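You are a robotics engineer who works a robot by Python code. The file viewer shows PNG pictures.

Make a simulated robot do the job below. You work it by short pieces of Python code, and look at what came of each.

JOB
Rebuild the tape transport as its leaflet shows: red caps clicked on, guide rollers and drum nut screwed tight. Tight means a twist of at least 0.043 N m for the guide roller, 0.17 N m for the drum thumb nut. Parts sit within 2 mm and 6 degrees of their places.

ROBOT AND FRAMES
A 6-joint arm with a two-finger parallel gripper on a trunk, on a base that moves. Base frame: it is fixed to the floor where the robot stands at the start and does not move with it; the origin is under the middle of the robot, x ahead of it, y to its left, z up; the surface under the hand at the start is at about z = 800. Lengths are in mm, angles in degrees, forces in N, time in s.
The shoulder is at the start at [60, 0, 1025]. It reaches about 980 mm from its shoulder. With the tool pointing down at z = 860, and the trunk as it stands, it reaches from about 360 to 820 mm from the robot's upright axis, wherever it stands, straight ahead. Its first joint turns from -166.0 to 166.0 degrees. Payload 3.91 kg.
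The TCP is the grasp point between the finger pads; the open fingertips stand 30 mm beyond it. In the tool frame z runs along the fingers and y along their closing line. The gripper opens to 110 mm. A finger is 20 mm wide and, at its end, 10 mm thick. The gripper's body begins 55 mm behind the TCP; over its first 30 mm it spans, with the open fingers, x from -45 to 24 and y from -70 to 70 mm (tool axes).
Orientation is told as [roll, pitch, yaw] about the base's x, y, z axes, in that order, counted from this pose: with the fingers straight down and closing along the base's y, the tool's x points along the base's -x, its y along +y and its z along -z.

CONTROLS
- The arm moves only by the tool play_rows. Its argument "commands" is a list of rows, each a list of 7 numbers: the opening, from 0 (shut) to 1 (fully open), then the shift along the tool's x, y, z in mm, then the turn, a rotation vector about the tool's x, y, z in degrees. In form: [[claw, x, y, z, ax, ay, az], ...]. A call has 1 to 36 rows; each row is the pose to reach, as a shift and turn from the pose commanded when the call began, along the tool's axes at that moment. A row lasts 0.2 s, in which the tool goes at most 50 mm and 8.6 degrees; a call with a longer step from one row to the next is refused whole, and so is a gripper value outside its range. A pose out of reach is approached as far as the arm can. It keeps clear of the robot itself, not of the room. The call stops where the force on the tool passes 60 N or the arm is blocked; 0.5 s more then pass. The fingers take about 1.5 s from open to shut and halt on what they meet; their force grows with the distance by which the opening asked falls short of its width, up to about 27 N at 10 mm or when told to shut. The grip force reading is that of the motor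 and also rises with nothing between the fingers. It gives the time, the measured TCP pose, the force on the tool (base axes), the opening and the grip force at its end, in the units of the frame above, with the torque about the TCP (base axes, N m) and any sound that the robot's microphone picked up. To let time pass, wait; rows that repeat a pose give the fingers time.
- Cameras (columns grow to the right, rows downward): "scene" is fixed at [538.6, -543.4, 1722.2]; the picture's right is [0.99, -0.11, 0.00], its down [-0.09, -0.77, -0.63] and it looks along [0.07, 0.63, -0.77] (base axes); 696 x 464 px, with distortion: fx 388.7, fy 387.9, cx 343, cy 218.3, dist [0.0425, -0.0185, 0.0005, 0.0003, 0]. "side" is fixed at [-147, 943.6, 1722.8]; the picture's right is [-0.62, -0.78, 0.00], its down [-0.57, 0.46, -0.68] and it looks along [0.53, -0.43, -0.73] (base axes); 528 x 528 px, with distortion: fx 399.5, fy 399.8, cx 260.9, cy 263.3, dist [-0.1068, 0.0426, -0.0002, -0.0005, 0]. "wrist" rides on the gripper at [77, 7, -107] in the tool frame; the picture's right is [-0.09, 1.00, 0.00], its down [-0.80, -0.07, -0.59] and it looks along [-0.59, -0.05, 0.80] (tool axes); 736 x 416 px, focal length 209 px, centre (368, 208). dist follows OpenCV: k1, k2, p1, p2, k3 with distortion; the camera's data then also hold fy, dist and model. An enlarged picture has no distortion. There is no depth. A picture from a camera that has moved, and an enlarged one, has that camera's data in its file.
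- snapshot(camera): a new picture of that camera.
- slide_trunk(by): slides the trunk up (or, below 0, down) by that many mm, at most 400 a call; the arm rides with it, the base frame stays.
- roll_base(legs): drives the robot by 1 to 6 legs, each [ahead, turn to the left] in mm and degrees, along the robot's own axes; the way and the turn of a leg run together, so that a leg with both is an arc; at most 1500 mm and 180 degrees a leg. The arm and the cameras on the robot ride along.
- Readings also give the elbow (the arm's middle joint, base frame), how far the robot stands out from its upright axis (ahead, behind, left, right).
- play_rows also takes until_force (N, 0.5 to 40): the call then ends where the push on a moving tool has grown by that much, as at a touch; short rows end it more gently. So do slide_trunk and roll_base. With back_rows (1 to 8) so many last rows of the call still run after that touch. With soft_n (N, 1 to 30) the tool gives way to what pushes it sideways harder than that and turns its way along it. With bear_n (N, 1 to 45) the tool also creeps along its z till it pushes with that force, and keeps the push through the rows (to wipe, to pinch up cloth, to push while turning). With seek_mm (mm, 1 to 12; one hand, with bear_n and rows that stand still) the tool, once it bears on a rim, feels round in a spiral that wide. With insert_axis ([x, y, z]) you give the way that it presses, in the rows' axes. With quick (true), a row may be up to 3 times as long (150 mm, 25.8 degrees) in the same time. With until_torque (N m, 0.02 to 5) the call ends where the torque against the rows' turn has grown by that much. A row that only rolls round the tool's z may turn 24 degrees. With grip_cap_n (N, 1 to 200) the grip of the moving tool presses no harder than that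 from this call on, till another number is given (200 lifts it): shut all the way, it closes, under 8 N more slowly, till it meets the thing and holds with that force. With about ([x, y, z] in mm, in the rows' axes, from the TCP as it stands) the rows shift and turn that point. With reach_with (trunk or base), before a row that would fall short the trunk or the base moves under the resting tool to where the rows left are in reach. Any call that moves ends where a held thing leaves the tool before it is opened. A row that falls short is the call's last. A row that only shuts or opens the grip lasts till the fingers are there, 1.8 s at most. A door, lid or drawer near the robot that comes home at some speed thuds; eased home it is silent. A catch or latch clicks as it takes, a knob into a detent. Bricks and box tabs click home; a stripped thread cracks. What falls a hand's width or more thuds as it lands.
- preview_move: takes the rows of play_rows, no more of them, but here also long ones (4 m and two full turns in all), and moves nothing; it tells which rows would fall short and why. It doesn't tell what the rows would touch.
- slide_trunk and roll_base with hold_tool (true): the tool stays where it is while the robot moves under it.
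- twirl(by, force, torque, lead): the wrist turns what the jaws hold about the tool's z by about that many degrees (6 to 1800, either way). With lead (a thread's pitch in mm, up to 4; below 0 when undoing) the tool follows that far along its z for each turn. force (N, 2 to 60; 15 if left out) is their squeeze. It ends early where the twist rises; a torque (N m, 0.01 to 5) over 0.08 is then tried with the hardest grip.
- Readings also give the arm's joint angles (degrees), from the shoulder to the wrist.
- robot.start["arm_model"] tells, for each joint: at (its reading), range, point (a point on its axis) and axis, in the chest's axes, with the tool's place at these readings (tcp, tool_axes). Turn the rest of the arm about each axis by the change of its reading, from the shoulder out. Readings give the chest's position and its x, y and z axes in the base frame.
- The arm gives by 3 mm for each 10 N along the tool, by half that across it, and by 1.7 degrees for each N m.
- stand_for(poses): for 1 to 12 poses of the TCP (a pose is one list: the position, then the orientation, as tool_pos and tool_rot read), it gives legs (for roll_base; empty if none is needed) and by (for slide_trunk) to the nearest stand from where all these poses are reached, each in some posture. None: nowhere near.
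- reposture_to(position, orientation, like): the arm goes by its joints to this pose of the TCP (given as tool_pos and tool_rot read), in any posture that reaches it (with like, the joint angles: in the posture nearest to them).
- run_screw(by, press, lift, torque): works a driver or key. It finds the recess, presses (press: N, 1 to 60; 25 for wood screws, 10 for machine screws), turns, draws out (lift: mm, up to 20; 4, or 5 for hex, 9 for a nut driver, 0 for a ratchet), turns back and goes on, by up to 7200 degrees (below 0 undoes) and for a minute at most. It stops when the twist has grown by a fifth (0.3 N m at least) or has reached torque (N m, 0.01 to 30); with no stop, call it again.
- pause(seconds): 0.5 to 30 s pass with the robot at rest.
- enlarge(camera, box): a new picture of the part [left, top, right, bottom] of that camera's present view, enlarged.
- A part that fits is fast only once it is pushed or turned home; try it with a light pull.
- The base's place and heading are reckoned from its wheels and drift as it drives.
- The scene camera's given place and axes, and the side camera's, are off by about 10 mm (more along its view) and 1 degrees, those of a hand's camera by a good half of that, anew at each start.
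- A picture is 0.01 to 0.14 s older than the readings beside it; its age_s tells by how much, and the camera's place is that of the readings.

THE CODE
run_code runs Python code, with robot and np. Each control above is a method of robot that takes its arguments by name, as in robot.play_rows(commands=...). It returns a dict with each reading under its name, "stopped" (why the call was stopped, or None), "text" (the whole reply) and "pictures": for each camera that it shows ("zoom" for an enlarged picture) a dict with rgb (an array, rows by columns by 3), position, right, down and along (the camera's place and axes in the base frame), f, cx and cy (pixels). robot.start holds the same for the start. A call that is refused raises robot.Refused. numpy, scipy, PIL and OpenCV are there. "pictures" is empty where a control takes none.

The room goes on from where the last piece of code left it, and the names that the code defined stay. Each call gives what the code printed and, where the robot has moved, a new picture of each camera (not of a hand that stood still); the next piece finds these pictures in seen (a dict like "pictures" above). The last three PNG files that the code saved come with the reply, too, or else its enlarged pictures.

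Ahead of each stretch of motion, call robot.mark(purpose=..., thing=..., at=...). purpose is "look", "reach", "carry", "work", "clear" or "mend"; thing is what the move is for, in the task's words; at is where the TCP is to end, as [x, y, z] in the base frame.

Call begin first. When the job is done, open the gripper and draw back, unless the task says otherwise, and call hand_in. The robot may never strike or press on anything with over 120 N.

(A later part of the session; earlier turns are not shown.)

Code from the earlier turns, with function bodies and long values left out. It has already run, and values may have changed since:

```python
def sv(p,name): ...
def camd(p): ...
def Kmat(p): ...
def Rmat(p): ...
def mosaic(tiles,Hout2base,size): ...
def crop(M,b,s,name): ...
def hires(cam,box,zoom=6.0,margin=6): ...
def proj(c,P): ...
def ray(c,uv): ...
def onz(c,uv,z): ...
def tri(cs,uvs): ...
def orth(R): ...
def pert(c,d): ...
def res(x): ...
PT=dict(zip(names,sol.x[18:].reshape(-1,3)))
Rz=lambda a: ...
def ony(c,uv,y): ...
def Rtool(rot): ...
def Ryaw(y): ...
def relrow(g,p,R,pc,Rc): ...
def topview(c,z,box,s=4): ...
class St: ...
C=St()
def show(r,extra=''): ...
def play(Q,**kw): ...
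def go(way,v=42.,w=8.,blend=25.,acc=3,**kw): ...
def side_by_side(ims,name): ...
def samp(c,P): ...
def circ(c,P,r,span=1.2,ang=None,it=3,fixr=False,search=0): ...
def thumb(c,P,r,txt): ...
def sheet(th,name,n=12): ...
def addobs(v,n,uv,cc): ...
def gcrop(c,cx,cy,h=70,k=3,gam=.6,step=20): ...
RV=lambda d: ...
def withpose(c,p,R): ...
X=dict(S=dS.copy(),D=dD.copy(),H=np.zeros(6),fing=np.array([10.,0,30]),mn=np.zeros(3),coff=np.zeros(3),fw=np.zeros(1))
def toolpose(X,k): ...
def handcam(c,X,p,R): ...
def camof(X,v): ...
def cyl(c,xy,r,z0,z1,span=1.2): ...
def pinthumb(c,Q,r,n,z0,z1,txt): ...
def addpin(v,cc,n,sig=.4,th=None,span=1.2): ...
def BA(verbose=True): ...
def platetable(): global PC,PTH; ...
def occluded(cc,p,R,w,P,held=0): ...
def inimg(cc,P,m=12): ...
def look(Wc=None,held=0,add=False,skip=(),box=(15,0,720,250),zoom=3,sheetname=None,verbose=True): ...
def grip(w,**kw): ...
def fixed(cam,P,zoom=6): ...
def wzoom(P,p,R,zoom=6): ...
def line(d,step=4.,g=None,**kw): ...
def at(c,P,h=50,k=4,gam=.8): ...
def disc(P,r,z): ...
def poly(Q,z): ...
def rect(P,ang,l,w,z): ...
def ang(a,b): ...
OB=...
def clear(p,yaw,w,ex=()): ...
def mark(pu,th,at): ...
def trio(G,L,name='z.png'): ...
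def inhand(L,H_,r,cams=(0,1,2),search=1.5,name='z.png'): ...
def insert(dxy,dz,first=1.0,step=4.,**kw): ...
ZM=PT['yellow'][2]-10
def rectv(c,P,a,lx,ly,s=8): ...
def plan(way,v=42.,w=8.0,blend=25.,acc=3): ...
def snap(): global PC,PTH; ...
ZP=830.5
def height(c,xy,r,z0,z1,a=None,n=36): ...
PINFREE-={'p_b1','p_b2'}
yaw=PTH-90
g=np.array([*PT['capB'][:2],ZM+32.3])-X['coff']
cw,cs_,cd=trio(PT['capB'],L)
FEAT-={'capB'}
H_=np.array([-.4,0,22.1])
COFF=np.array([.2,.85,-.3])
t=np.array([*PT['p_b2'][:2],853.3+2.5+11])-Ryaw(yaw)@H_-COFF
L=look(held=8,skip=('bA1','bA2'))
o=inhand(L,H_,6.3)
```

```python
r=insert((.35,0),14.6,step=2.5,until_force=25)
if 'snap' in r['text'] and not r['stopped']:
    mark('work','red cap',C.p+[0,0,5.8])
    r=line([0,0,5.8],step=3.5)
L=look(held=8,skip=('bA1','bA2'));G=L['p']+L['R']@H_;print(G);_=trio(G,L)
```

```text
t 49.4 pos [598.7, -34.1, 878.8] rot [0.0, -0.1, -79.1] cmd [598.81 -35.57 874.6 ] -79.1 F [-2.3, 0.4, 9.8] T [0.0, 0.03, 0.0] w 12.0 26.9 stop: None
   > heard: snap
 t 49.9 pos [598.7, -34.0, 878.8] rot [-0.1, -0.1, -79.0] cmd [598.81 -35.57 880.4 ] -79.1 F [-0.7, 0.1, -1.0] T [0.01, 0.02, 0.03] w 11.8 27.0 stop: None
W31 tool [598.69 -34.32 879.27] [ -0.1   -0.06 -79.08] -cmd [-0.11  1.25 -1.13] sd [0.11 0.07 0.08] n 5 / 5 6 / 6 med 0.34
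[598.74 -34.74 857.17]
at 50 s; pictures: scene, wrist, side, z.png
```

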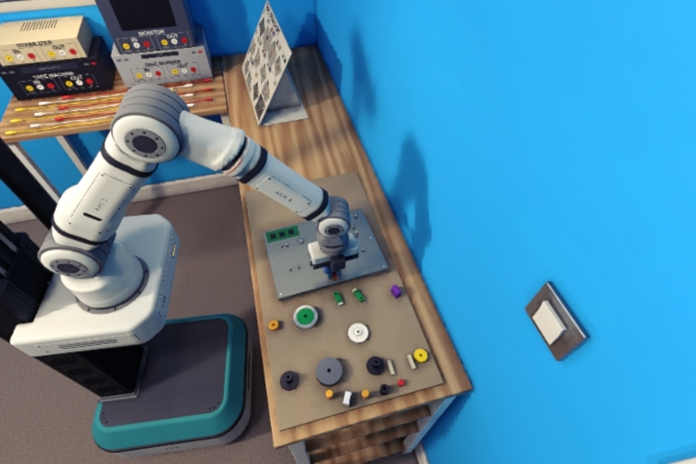

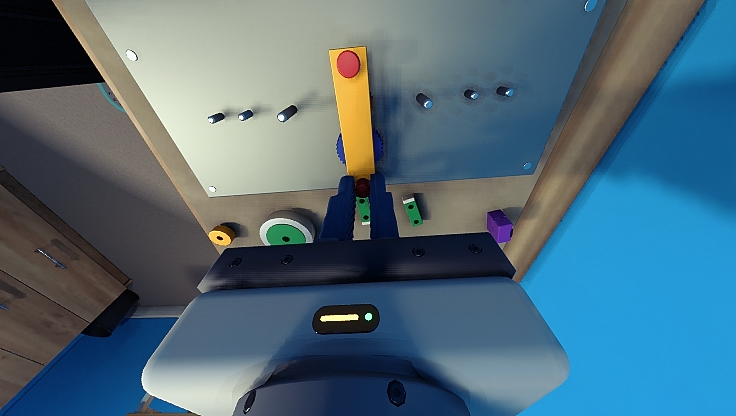

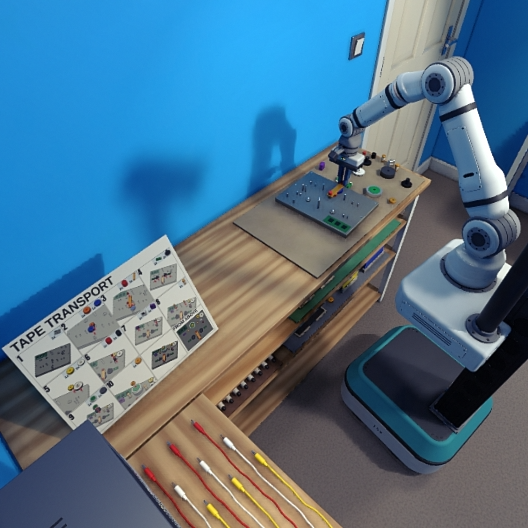

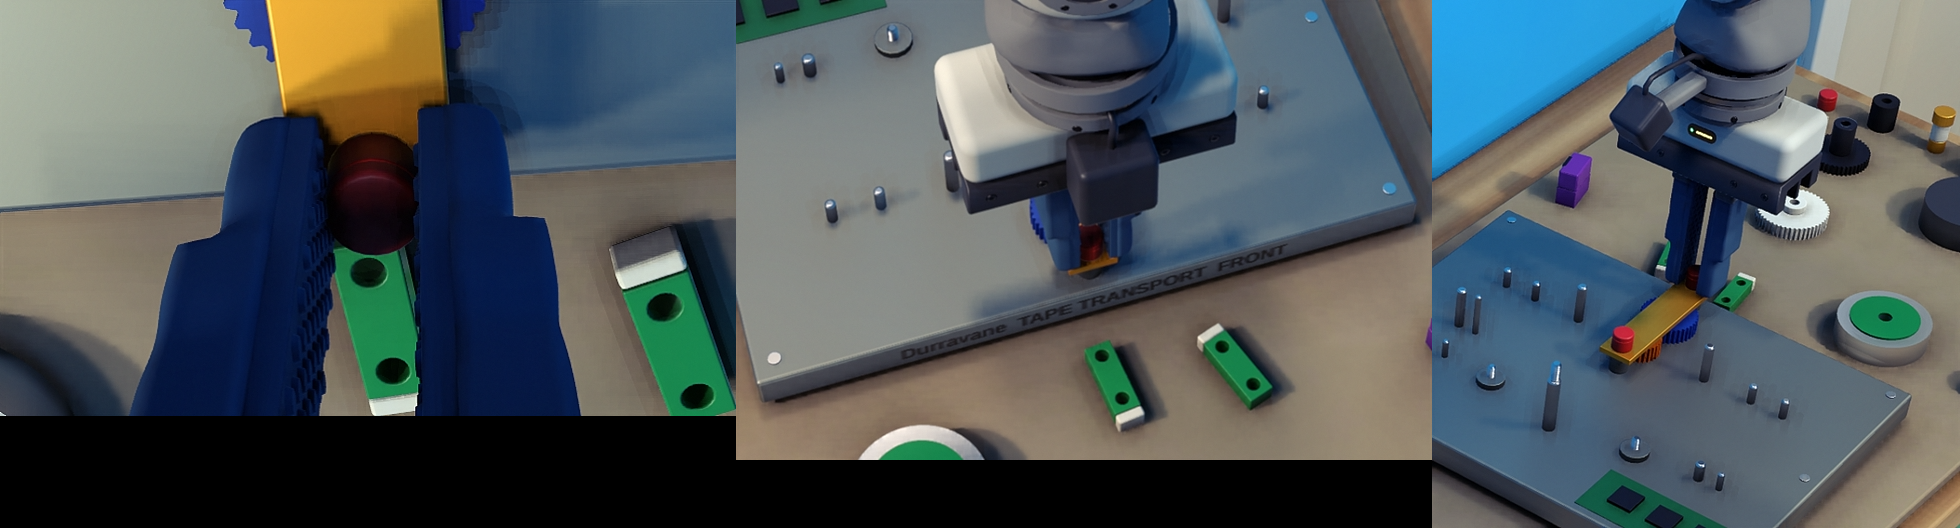

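```python
r=line([0,0,1.0])
assert r['wrist_force'][2]<-2
OB['cap2']=disc(PT['p_b2'],6.3,857.3)
mark('clear','red cap',[C.p[0],C.p[1],905])
r=grip(22)
mid=(PT['bA1']+PT['bA2'])/2;ya=ang(PT['bA1'],PT['bA2']);print(mid,ya,np.linalg.norm(PT['bA1']-PT['bA2']),clear([*mid[:2],ZM+32],ya,22,['bA']))
g=np.array([*mid[:2],ZM+31.8])-COFF
mark('reach','green brake',g)
r=go([(C.p[0],C.p[1],908,C.yaw,22),(g[0],g[1],905,ya,22),(*g,ya,22)],blend=20)
L=look()
cw,cs_,cd=trio(mid,L)
HS=[]
for n in('bA1','bA2'):
    o=circ(cw,PT[n],3,search=1.5);HS.append(L['R'].T@(o[0]-L['p']));print(o,HS[-1])
```

```text
t 50.2 pos [598.7, -34.0, 878.8] rot [-0.1, 0.0, -79.1] cmd [598.81 -35.57 881.4 ] -79.1 F [-0.5, -0.4, -4.5] T [0.02, -0.01, 0.04] w 11.8 26.8 stop: None
 t 51.4 pos [598.9, -34.0, 878.6] rot [-0.1, -0.1, -79.1] cmd [598.81 -35.57 881.4 ] -79.1 F [0.0, -0.4, 0.5] T [-0.01, 0.01, 0.01] w 21.7 0.0 stop: None
   > mean force: [-0.49, 0.16, -0.09]
[603.55 -81.77 817.35] -73.10359720507026 22.002376054604415 [(19.8, 'bB'), (22.4, 'plate'), (27.0, 'strip')]
 t 53.2 pos [604.5, -83.2, 841.3] rot [0.0, -0.1, -73.4] cmd [603.35 -82.62 840.52] -73.1 F [0.1, 0.7, 0.1] T [0.0, 0.02, 0.01] w 21.7 0.0 stop: None
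W32 tool [603.68 -82.8  840.95] [ -0.03   0.02 -73.34] -cmd [ 0.33 -0.19  0.43] sd [0.06 0.06 0.07] n 8 / 8 0 / 0 med 0.27
(array([600.41, -71.25, 817.34]), np.float64(3.0872530910099494), np.float64(0.02114987983541116), np.float64(0.9444444444444444)) [12.    0.19 23.61]
(array([606.81, -92.3 , 817.36]), np.float64(3.0460226019615217), np.float64(0.053148056156239104), np.float64(0.9722222222222222)) [-10.01   0.29  23.58]
at 53 s; pictures: scene, wrist, side, z.png
```

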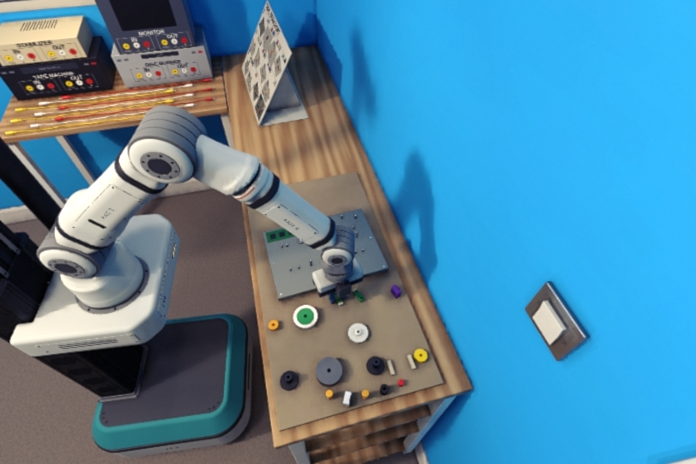

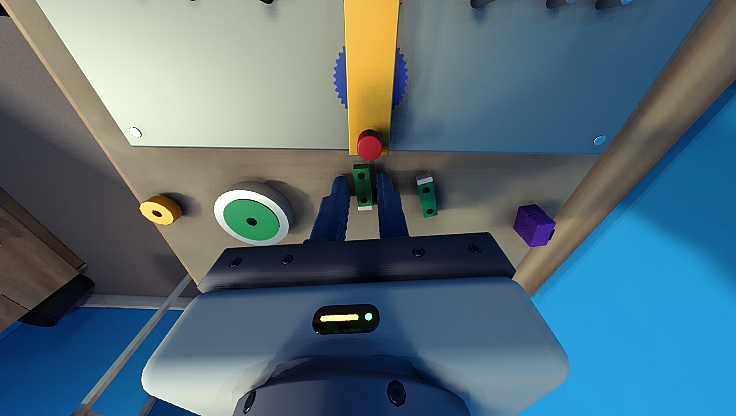

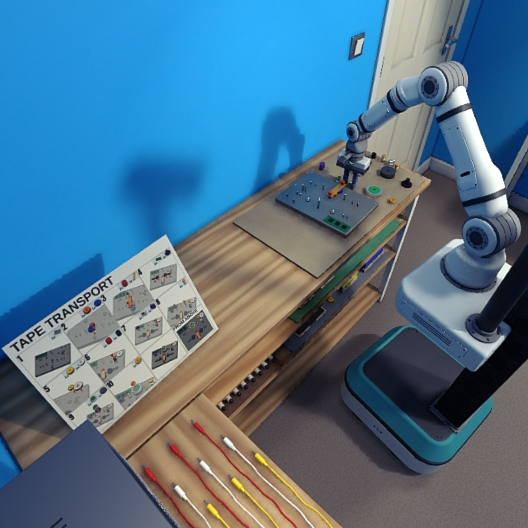

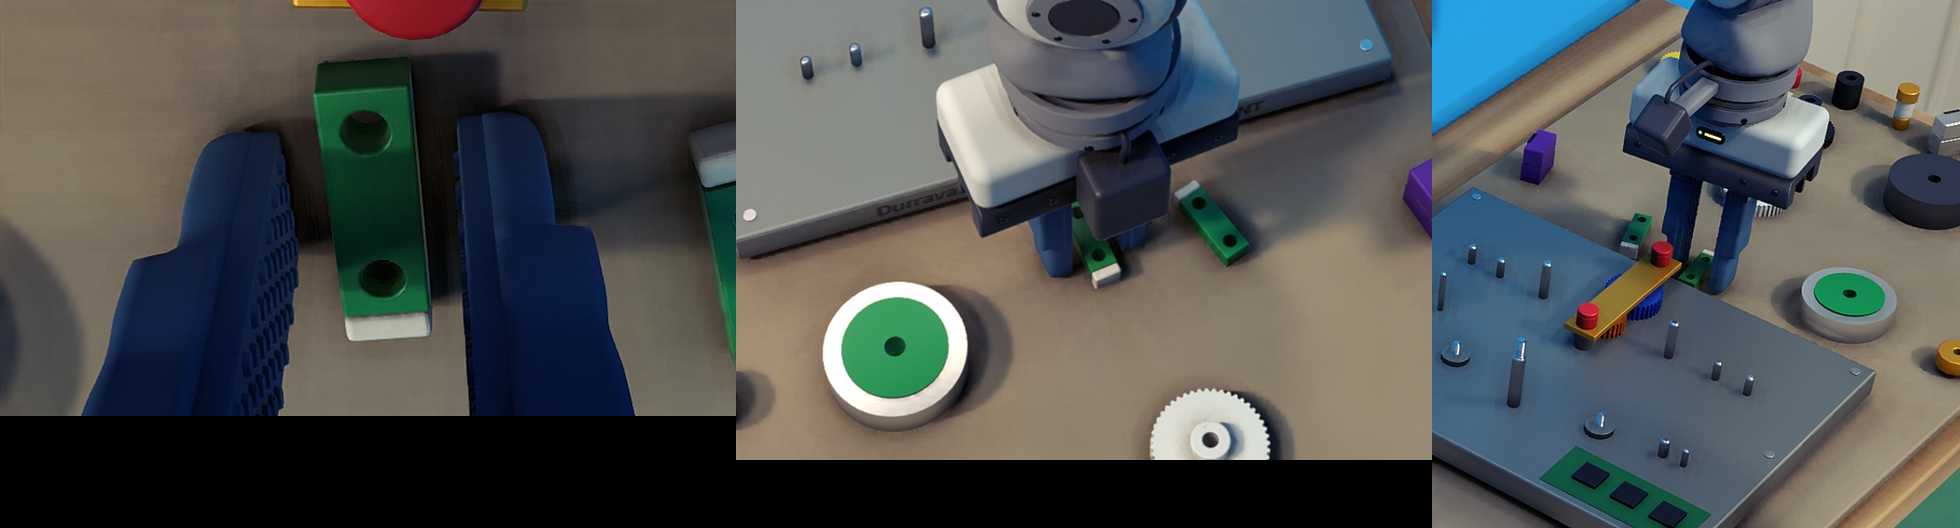

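```python
FEAT-={'bA1','bA2'};OB.pop('bA')
r=grip(1.5)
HS=[np.array([h[0],0,h[2]]) for h in HS];H_=(HS[0]+HS[1])/2
yaw=PTH;mp=(PT['p_kL1']+PT['p_kL2'])/2
mark('carry','green brake',[mp[0],mp[1],863])
t=np.array([mp[0],mp[1],ZP+12.5+2.5+9])-Ryaw(yaw)@H_-COFF
r=go([(C.p[0],C.p[1],912,C.yaw+8,C.g),(t[0],t[1],912,yaw,C.g),(*t,yaw,C.g)],blend=25)
L=look(held=22,add=False,skip=('p_kL1','p_kL2'))
def two(L,HS,pins,r):
    G=L['p']+L['R']@((HS[0]+HS[1])/2);cs=trio(G,L);E=[]
    for h,n in zip(HS,pins):
        for i,c in enumerate(cs):
            o=circ(c,L['p']+L['R']@h,r,search=1.5);print(n,['wrist','scene','side'][i],o[0],'err',(o[0]-PT[n])[:2],round(o[1],2),round(o[3],2),L['R'].T@(o[0]-L['p']))
            if i==0: E.append((o[0]-PT[n])[:2])
    return E
E=two(L,HS,('p_kL1','p_kL2'),3)
```

```text
t 54.0 pos [603.6, -82.2, 840.2] rot [0.0, -0.1, -73.4] cmd [603.35 -82.62 840.52] -73.1 F [-0.4, 0.2, -0.6] T [0.05, 0.0, -0.01] w 11.5 26.7 stop: None
   > mean force: [0.11, 0.54, -0.08]
 t 57.6 pos [498.7, 2.4, 877.6] rot [-0.1, -0.1, 10.8] cmd [500.06   4.12 878.39] 10.9 F [0.1, 0.2, 0.1] T [0.02, -0.01, 0.02] w 11.5 27.1 stop: None
W33 tool [498.99   3.74 878.54] [-0.02 -0.06 10.76] -cmd [-1.07 -0.38  0.15] sd [0.11 0.1  0.24] n 5 / 5 2 / 2 med 0.31
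p_kL1 wrist [487.99   1.6  854.92] err [-0.49 -1.09] 3.04 0.97 [11.24 -0.04 23.61]
p_kL1 scene [486.    -0.8  854.92] err [-2.48 -3.49] 3.72 0.83 [13.64 -2.02 23.61]
p_kL1 side [488.12   0.93 854.92] err [-0.36 -1.76] 2.79 0.94 [11.23 -0.72 23.61]
p_kL2 wrist [509.67   5.84 854.97] err [-0.43 -1.03] 2.95 0.93 [-10.85   0.08  23.58]
p_kL2 scene [508.39   7.39 854.97] err [-1.71  0.51] 3.08 0.65 [-9.89  1.84 23.58]
p_kL2 side [509.24   4.54 854.97] err [-0.86 -2.34] 3.22 0.44 [-10.19  -1.12  23.58]
at 58 s; pictures: scene, wrist, side, z.png
```

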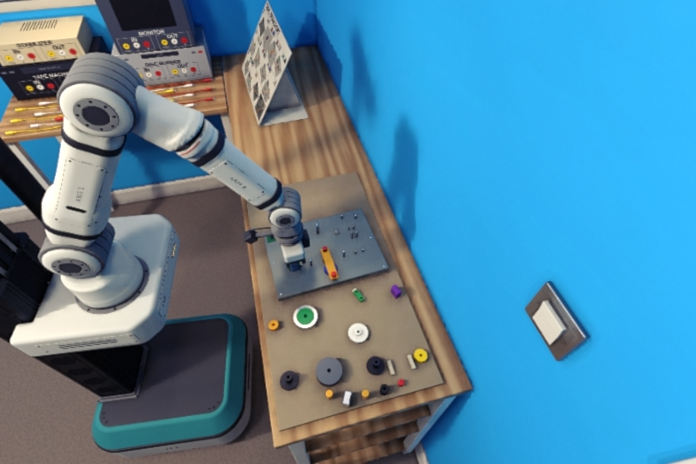

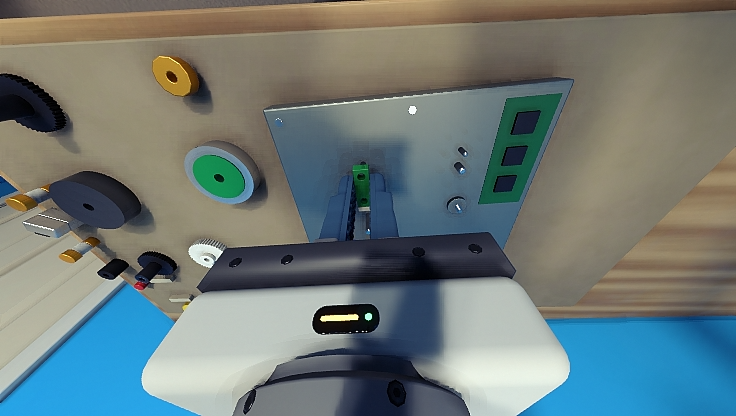

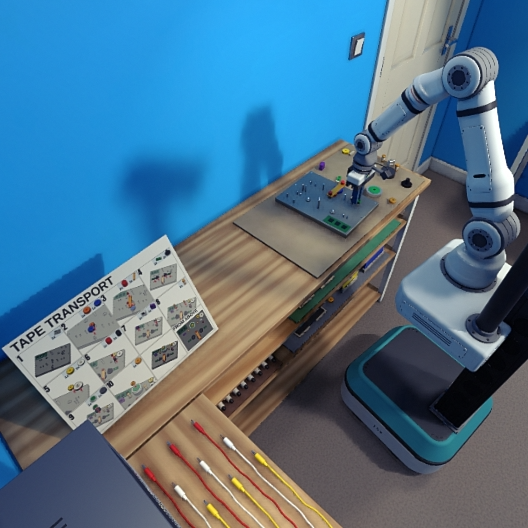

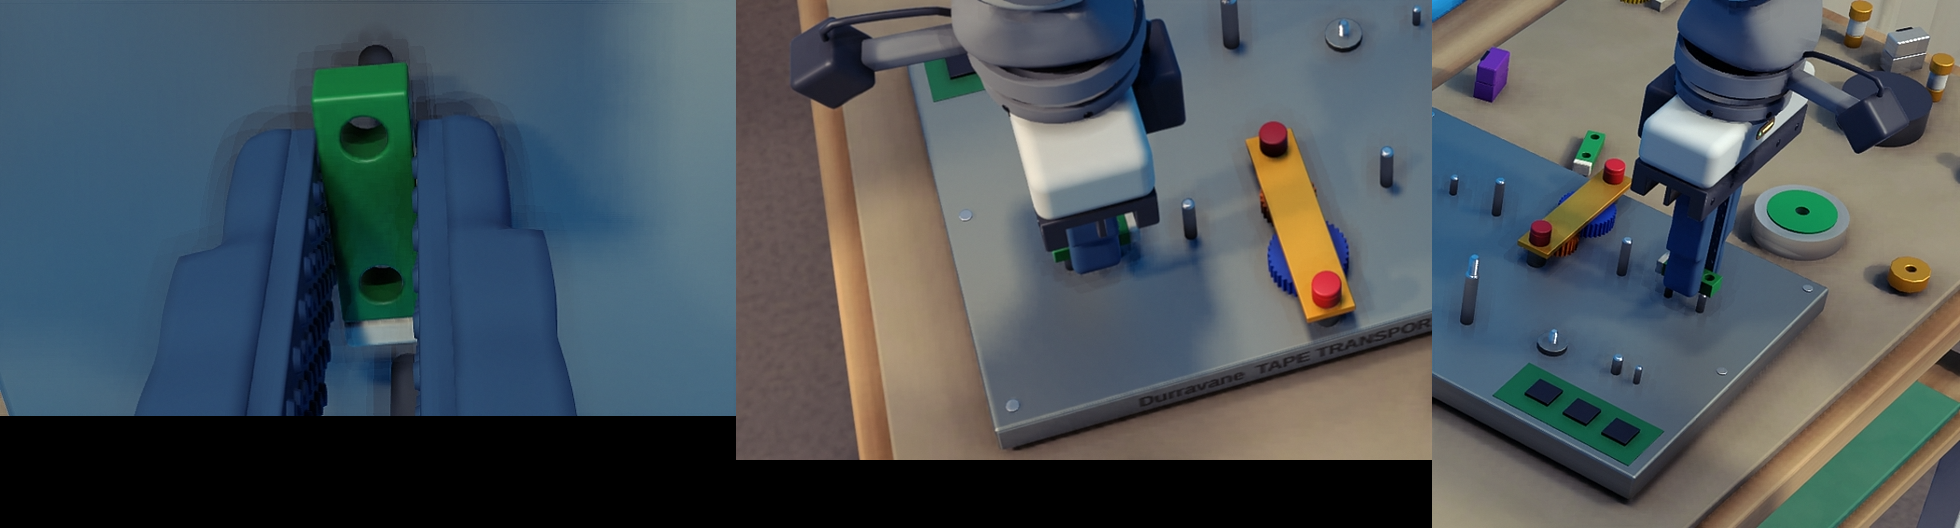

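```python
HS=[np.array([11.24,-.04,23.6]),np.array([-10.85,.08,23.6])];H_=(HS[0]+HS[1])/2
r=line([.45,1.05,-1.7],step=1.2)
L=look(held=22,skip=('p_kL1','p_kL2'))
E=two(L,HS,('p_kL1','p_kL2'),3)
```

```text
t 58.3 pos [500.3, 4.8, 876.6] rot [0.0, -0.2, 10.7] cmd [500.51   5.17 876.69] 10.9 F [-0.3, 0.4, 0.2] T [0.0, -0.03, 0.01] w 11.5 27.1 stop: None
W34 tool [499.26   4.62 877.11] [-0.04 -0.12 10.75] -cmd [-1.26 -0.55  0.42] sd [0.11 0.1  0.24] n 5 / 5 2 / 2 med 0.42
p_kL1 wrist [488.26   2.49 853.49] err [-0.22 -0.2 ] 3.04 0.97 [11.25 -0.02 23.6 ]
p_kL1 scene [486.17   0.28 853.49] err [-2.31 -2.41] 3.9 0.82 [13.71 -1.8  23.6 ]
p_kL1 side [488.53   1.76 853.49] err [ 0.05 -0.93] 2.77 0.93 [11.12 -0.79 23.6 ]
p_kL2 wrist [509.96   6.73 853.54] err [-0.14 -0.15] 2.94 0.93 [-10.86   0.09  23.6 ]
p_kL2 scene [508.72   8.41 853.54] err [-1.37  1.53] 3.06 0.76 [-9.96  1.97 23.6 ]
p_kL2 side [512.37   8.57 853.54] err [2.27 1.69] 3.48 0.44 [-13.57   1.45  23.6 ]
at 58 s; pictures: scene, wrist, side, z.png
```

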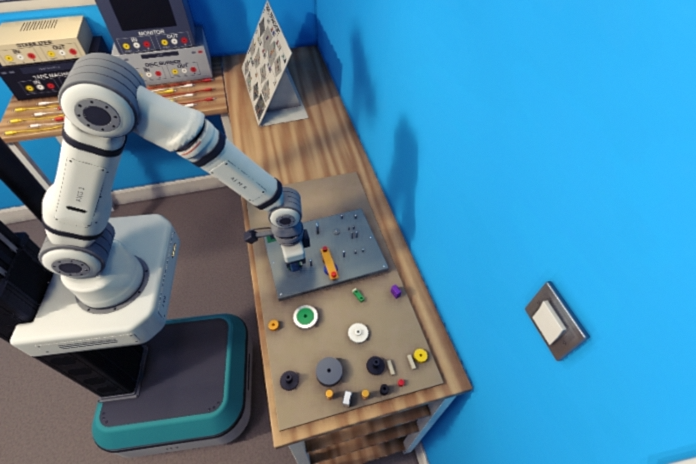

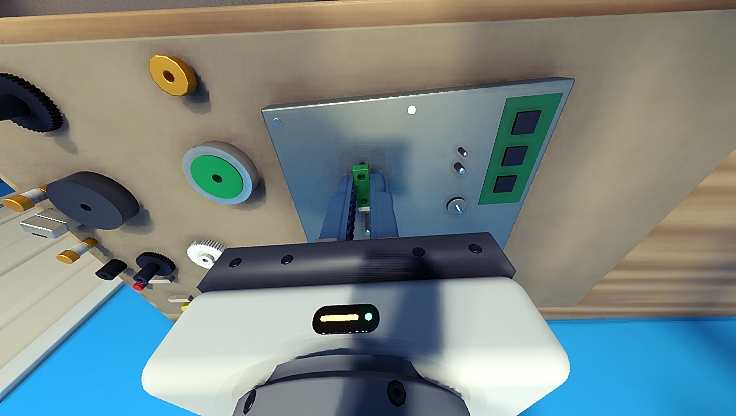

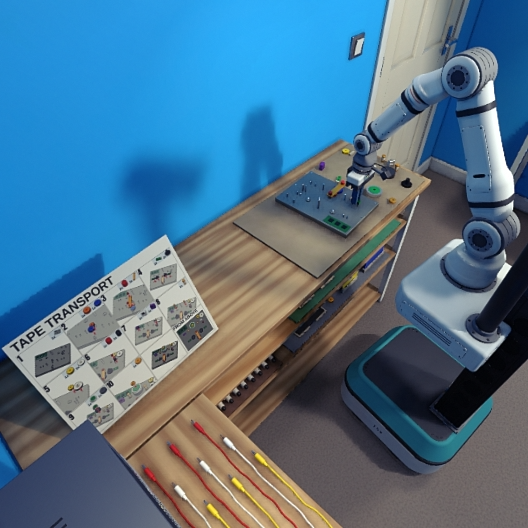

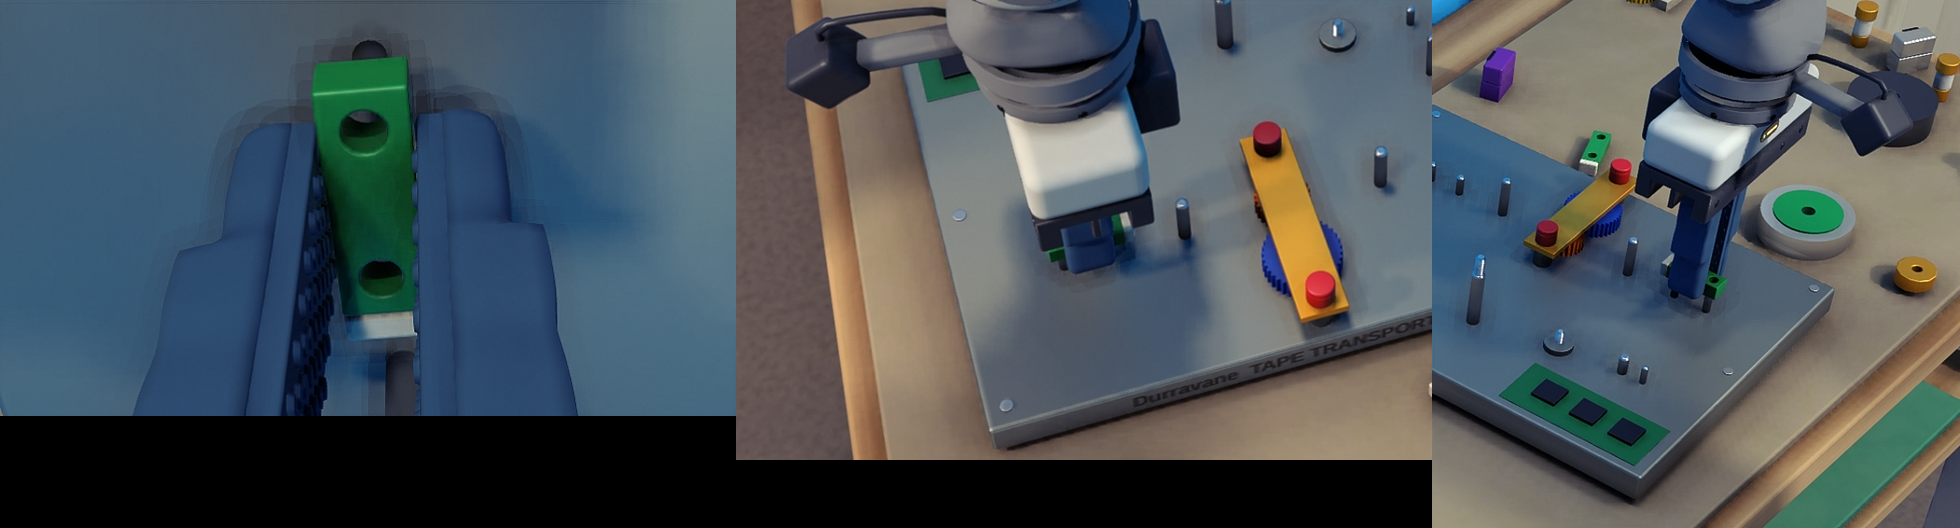

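```python
r=insert((.15,.25),14.0,until_force=8)
L=look(held=22,skip=('p_kL1','p_kL2'));G=L['p']+L['R']@H_;print(G);_=trio(G,L)
```

```text
t 59.6 pos [500.7, 5.9, 873.6] rot [-0.1, -0.1, 10.7] cmd [500.66   5.42 862.69] 10.9 F [0.1, -0.5, 0.4] T [-0.03, 0.01, 0.01] w 11.5 27.4 stop: stopped in row 4: the force on the tool changed by as much as was asked; the commanded pose now lies on the row's line, as far along as the tool got
   > stopped in row 4: the force on the tool changed by as much as was asked; the commanded pose now lies on the row's line, as far along as the tool got
W35 tool [499.99   5.3  874.05] [-0.06 -0.05 10.75] -cmd [-0.68 -0.12 11.35] sd [0.1  0.1  0.23] n 5 / 5 2 / 2 med 0.23
[499.81   5.26 850.45]
at 60 s; pictures: scene, wrist, side, z.png
```

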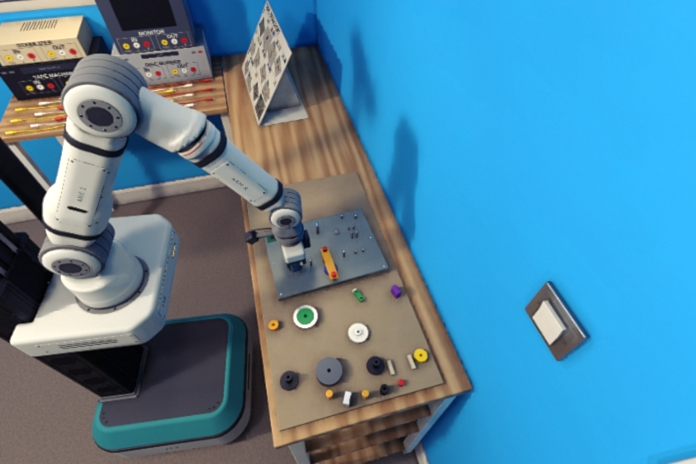

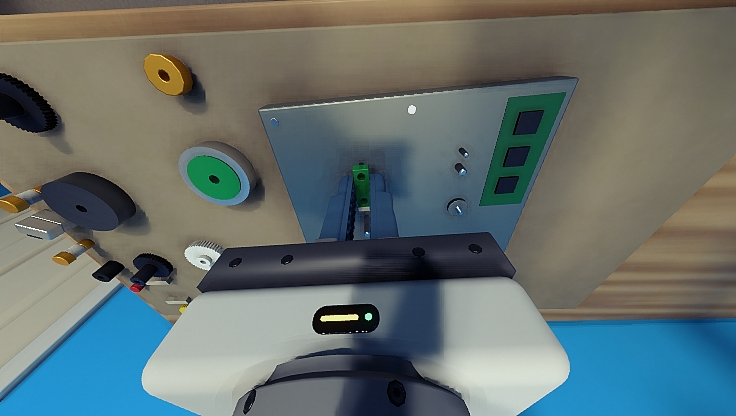

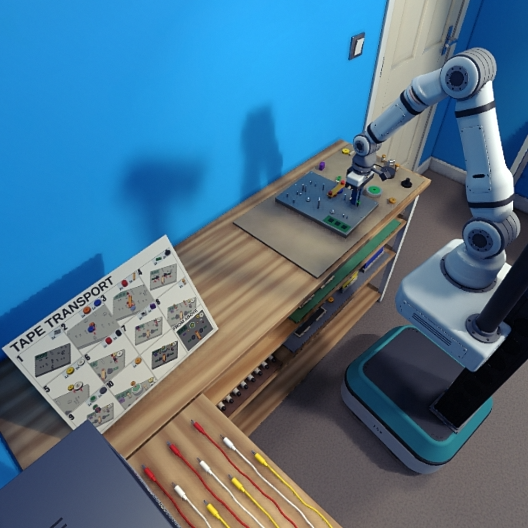

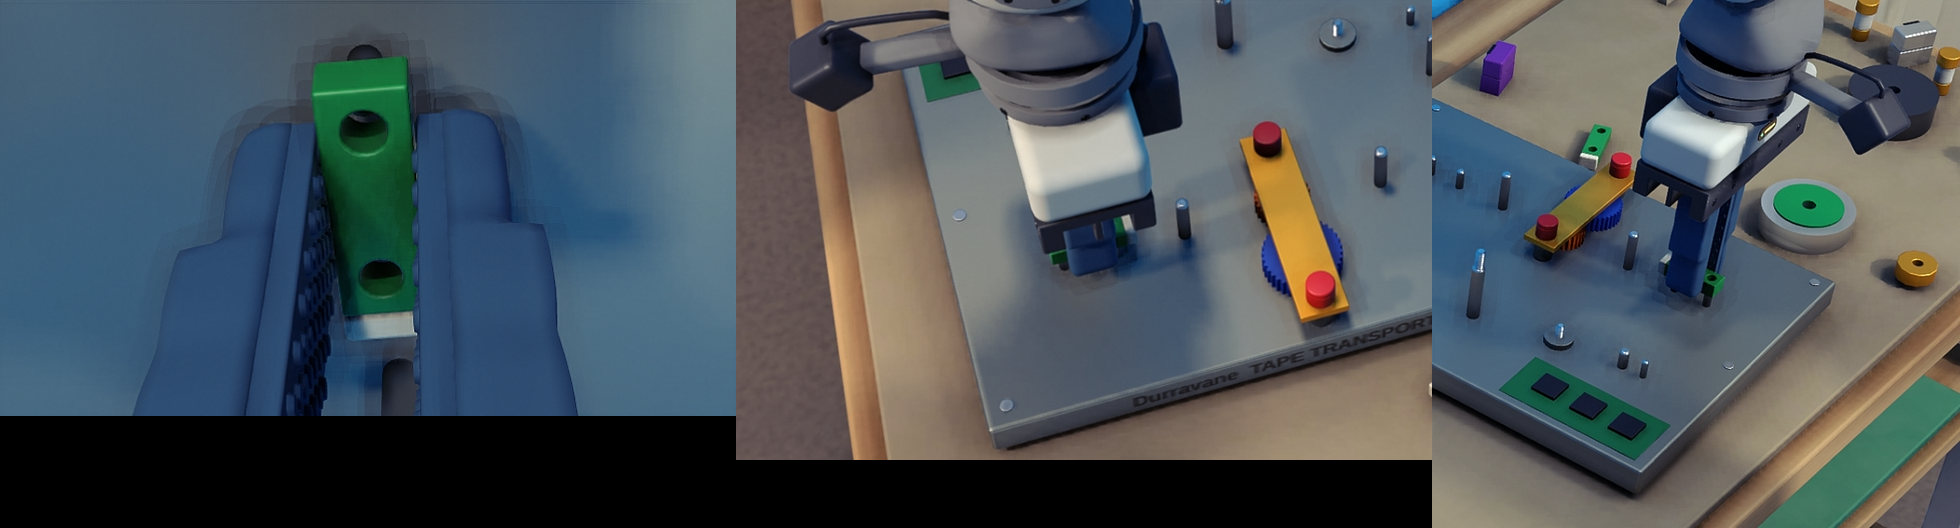

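```python
C.p[2]=873.7
print(mp)
mark('carry','green brake',[mp[0],mp[1],863])
r=insert((-.55,-.5),11.2,first=0,step=3,until_force=10)
L=look(held=22,skip=('p_kL1','p_kL2'));G=L['p']+L['R']@H_;print(G);_=trio(G,L)
```

```text
[499.29   4.78 842.65]
 t 61.0 pos [500.5, 5.7, 862.0] rot [0.0, -0.1, 10.7] cmd [500.11   4.92 862.5 ] 10.9 F [-0.4, 0.5, -0.8] T [0.02, 0.0, -0.05] w 11.5 26.9 stop: None
W36 tool [499.94   5.21 862.73] [-0.02 -0.08 10.74] -cmd [-0.17  0.29  0.23] sd [0.09 0.09 0.22] n 5 / 5 2 / 2 med 0.33
[499.78   5.19 839.13]
at 61 s; pictures: scene, wrist, side, z.png
```

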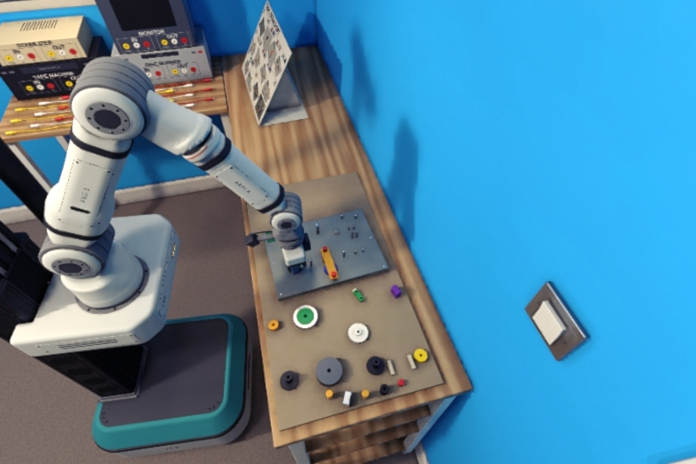

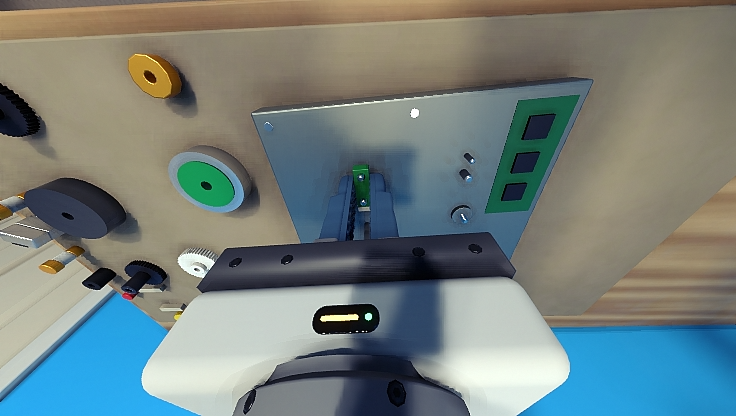

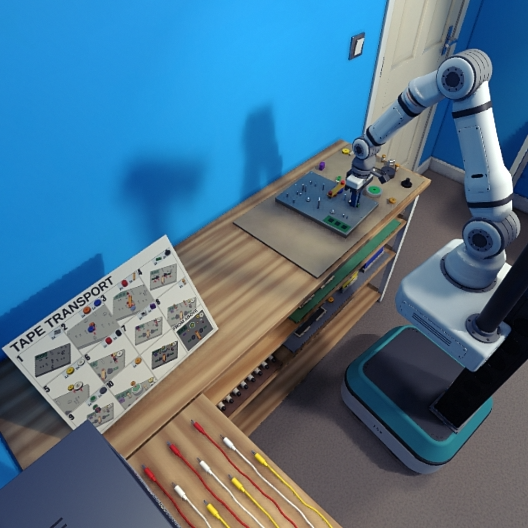

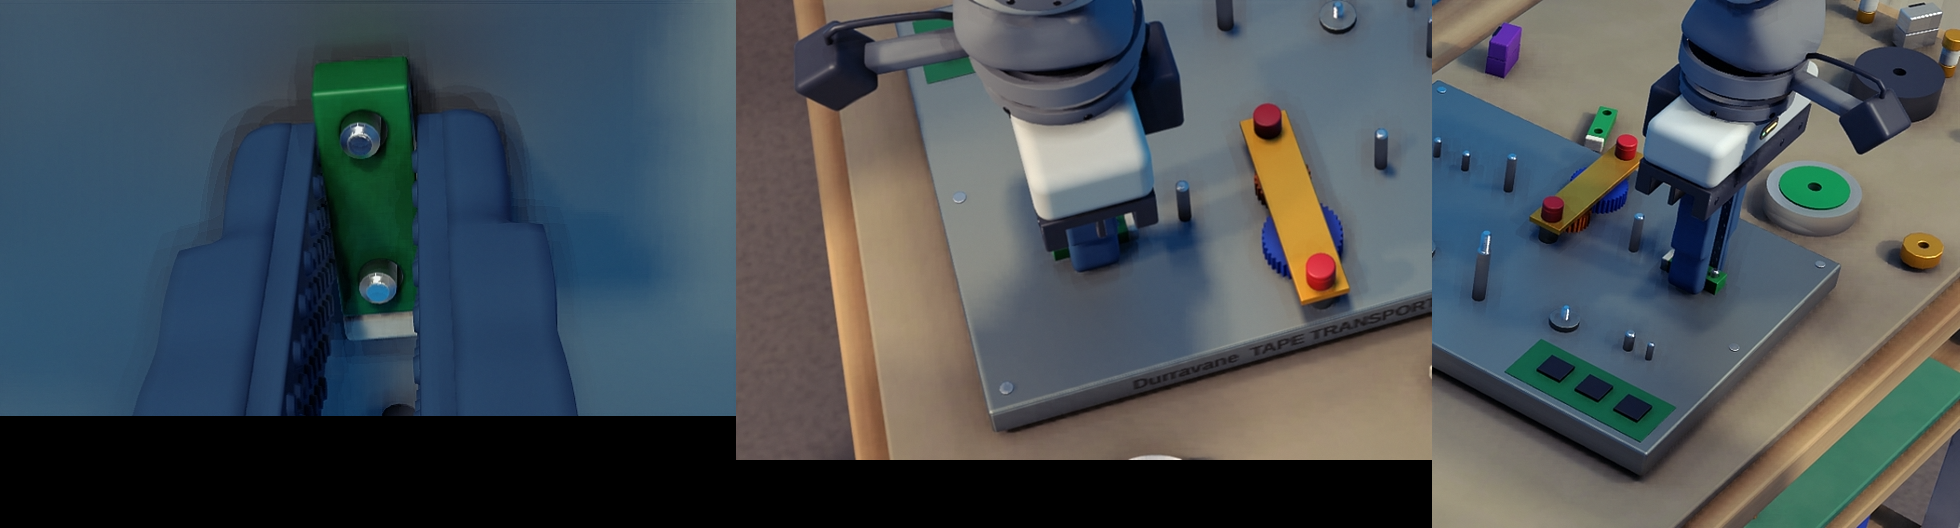

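```python
PINFREE-={'p_kL1','p_kL2'};OB['bL']=rect(mp+Rz(PTH)@[2,0,0],PTH,40,12,ZP+12)
def corr(L,err):
    """lateral trim: measured error plus the arm's expected settling on the way down"""
    off=(L['p']-C.p)[:2];return -(np.array(err)[:2]+.45*(np.array([.1,.35])-off))
COFF=np.array([.1,.5,0.])
mark('clear','green brake',[C.p[0],C.p[1],910])
r=grip(21)
mid=(PT['bB1']+PT['bB2'])/2;ya=ang(PT['bB1'],PT['bB2']);print(mid,ya,clear([*mid[:2],ZM+32],ya,22,['bB']))
g=np.array([*mid[:2],ZM+32])-COFF
mark('reach','green brake',g)
r=go([(C.p[0],C.p[1],915,C.yaw-5,22),(g[0],g[1],908,ya,22),(*g,ya,22)],blend=25)
L=look()
cw,cs_,cd=trio(mid,L)
HS=[]
for n in('bB1','bB2'):
    o=circ(cw,PT[n],3,search=1.5);HS.append(L['R'].T@(o[0]-L['p']));print(o,HS[-1])
```

```text
t 61.6 pos [500.4, 5.4, 863.5] rot [0.0, -0.1, 10.7] cmd [500.11   4.92 862.5 ] 10.9 F [0.4, 0.3, -0.9] T [0.01, 0.04, -0.03] w 21.5 0.0 stop: None
   > mean force: [-0.21, 0.03, -0.15]
[657.88 -82.49 817.32] -60.962669855455744 [(28.2, 'plate'), (49.1, 'strip'), (53.9, 'cap2')]
 t 65.3 pos [659.0, -82.2, 840.7] rot [0.0, -0.1, -60.8] cmd [657.78 -82.99 840.42] -61.0 F [-0.3, -0.3, 0.4] T [0.0, -0.03, -0.01] w 21.5 0.0 stop: None
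W37 tool [659.14 -82.31 839.89] [ -0.01  -0.01 -60.83] -cmd [ 1.36  0.69 -0.53] sd [0.05 0.06 0.11] n 5 / 5 1 / 1 med 0.46
(array([652.63, -72.9 , 817.31]), np.float64(3.061357188651159), np.float64(0.020974340610138885), np.float64(1.0)) [11.39 -1.09 22.58]
(array([663.36, -92.14, 817.32]), np.float64(2.9843614933215195), np.float64(0.05657997783294934), np.float64(0.9722222222222222)) [-10.64  -1.1   22.57]
at 65 s; pictures: scene, wrist, side, z.png
```

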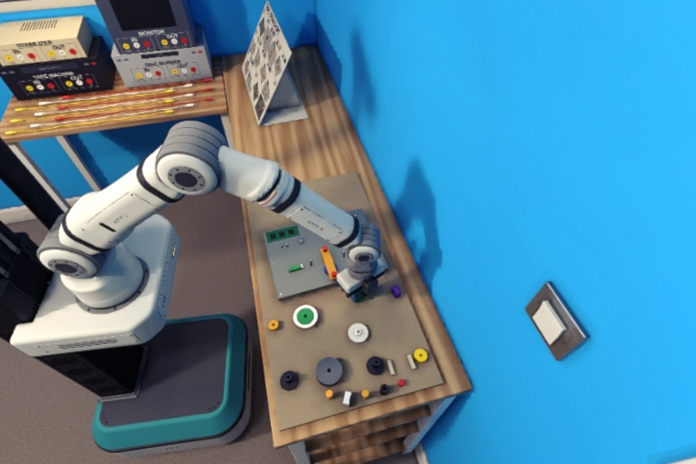

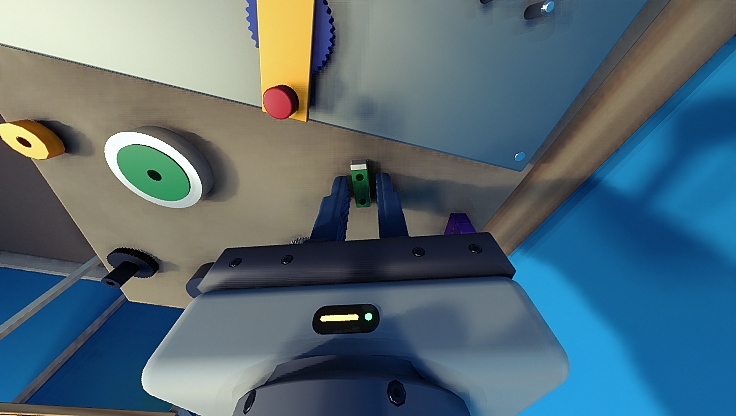

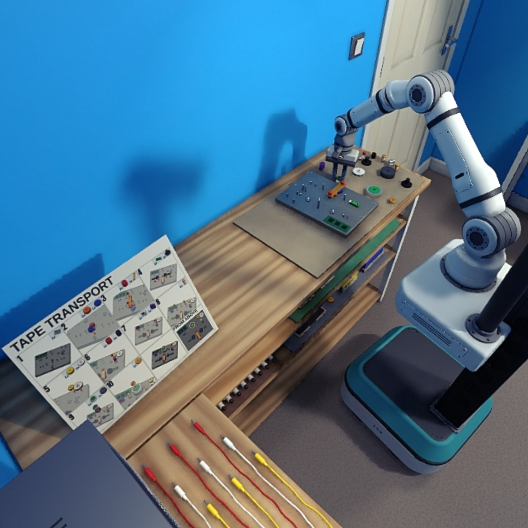

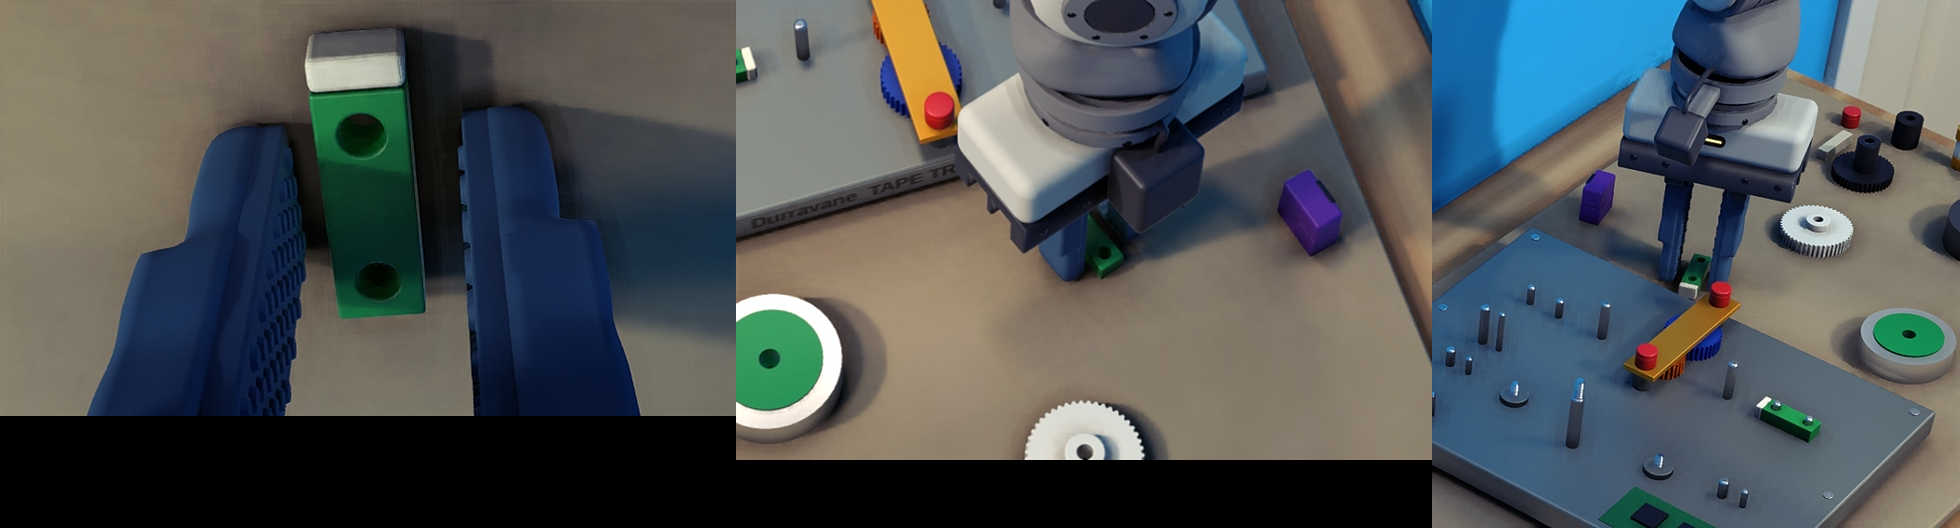

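```python
FEAT-={'bB1','bB2'};OB.pop('bB')
r=grip(1.5)
HS=[np.array([h[0],0,h[2]]) for h in HS];H_=(HS[0]+HS[1])/2
yaw=PTH;mp=(PT['p_kR1']+PT['p_kR2'])/2
print(clear([*mp[:2],862],yaw,22))
mark('carry','green brake',[mp[0],mp[1],862])
t=np.array([mp[0],mp[1],ZP+12+2.2+9])-Ryaw(yaw)@H_-COFF
r=go([(C.p[0],C.p[1],905,C.yaw+10,C.g),(t[0],t[1],908,yaw,C.g),(*t,yaw,C.g)],blend=25)
L=look(held=22,add=False,skip=('p_kR1','p_kR2'))
E=two(L,HS,('p_kR2','p_kR1'),3);print(corr(L,np.mean(E,0)))
```

```text
t 66.0 pos [658.2, -81.2, 840.3] rot [0.0, -0.1, -60.8] cmd [657.78 -82.99 840.42] -61.0 F [-0.2, 0.2, 0.8] T [-0.04, 0.03, 0.0] w 11.3 26.4 stop: None
   > mean force: [0.13, -0.09, 0.09]
[(8.5, 'p_kR1'), (8.5, 'p_kR2'), (22.2, 'p_pinch')]
 t 69.2 pos [677.0, 39.1, 875.4] rot [0.1, 0.2, 10.6] cmd [676.42  38.54 876.28] 10.9 F [-0.9, 0.0, 0.3] T [0.0, 0.03, 0.0] w 11.3 27.0 stop: None
W38 tool [676.96  39.19 876.65] [ 0.13  0.22 10.61] -cmd [0.54 0.65 0.37] sd [0.05 0.06 0.18] n 4 / 4 8 / 8 med 0.18
p_kR2 wrist [665.78  37.21 854.11] err [0.44 0.33] 3.07 0.93 [11.26  0.06 22.58]
p_kR2 scene [665.8   37.23 854.11] err [0.46 0.35] 2.85 0.89 [11.24  0.08 22.58]
p_kR2 side [665.47  37.33 854.11] err [0.13 0.44] 2.65 0.76 [11.54  0.23 22.58]
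p_kR1 wrist [687.48  41.32 854.03] err [0.52 0.26] 2.91 0.97 [-10.82   0.11  22.57]
p_kR1 scene [689.99  42.83 854.03] err [3.03 1.77] 3.03 0.75 [-13.57   1.12  22.56]
p_kR1 side [685.44  40.23 854.03] err [-1.52 -0.83] 3.59 0.35 [-8.62 -0.6  22.58]
[-0.29 -0.16]
at 69 s; pictures: scene, wrist, side, z.png
```

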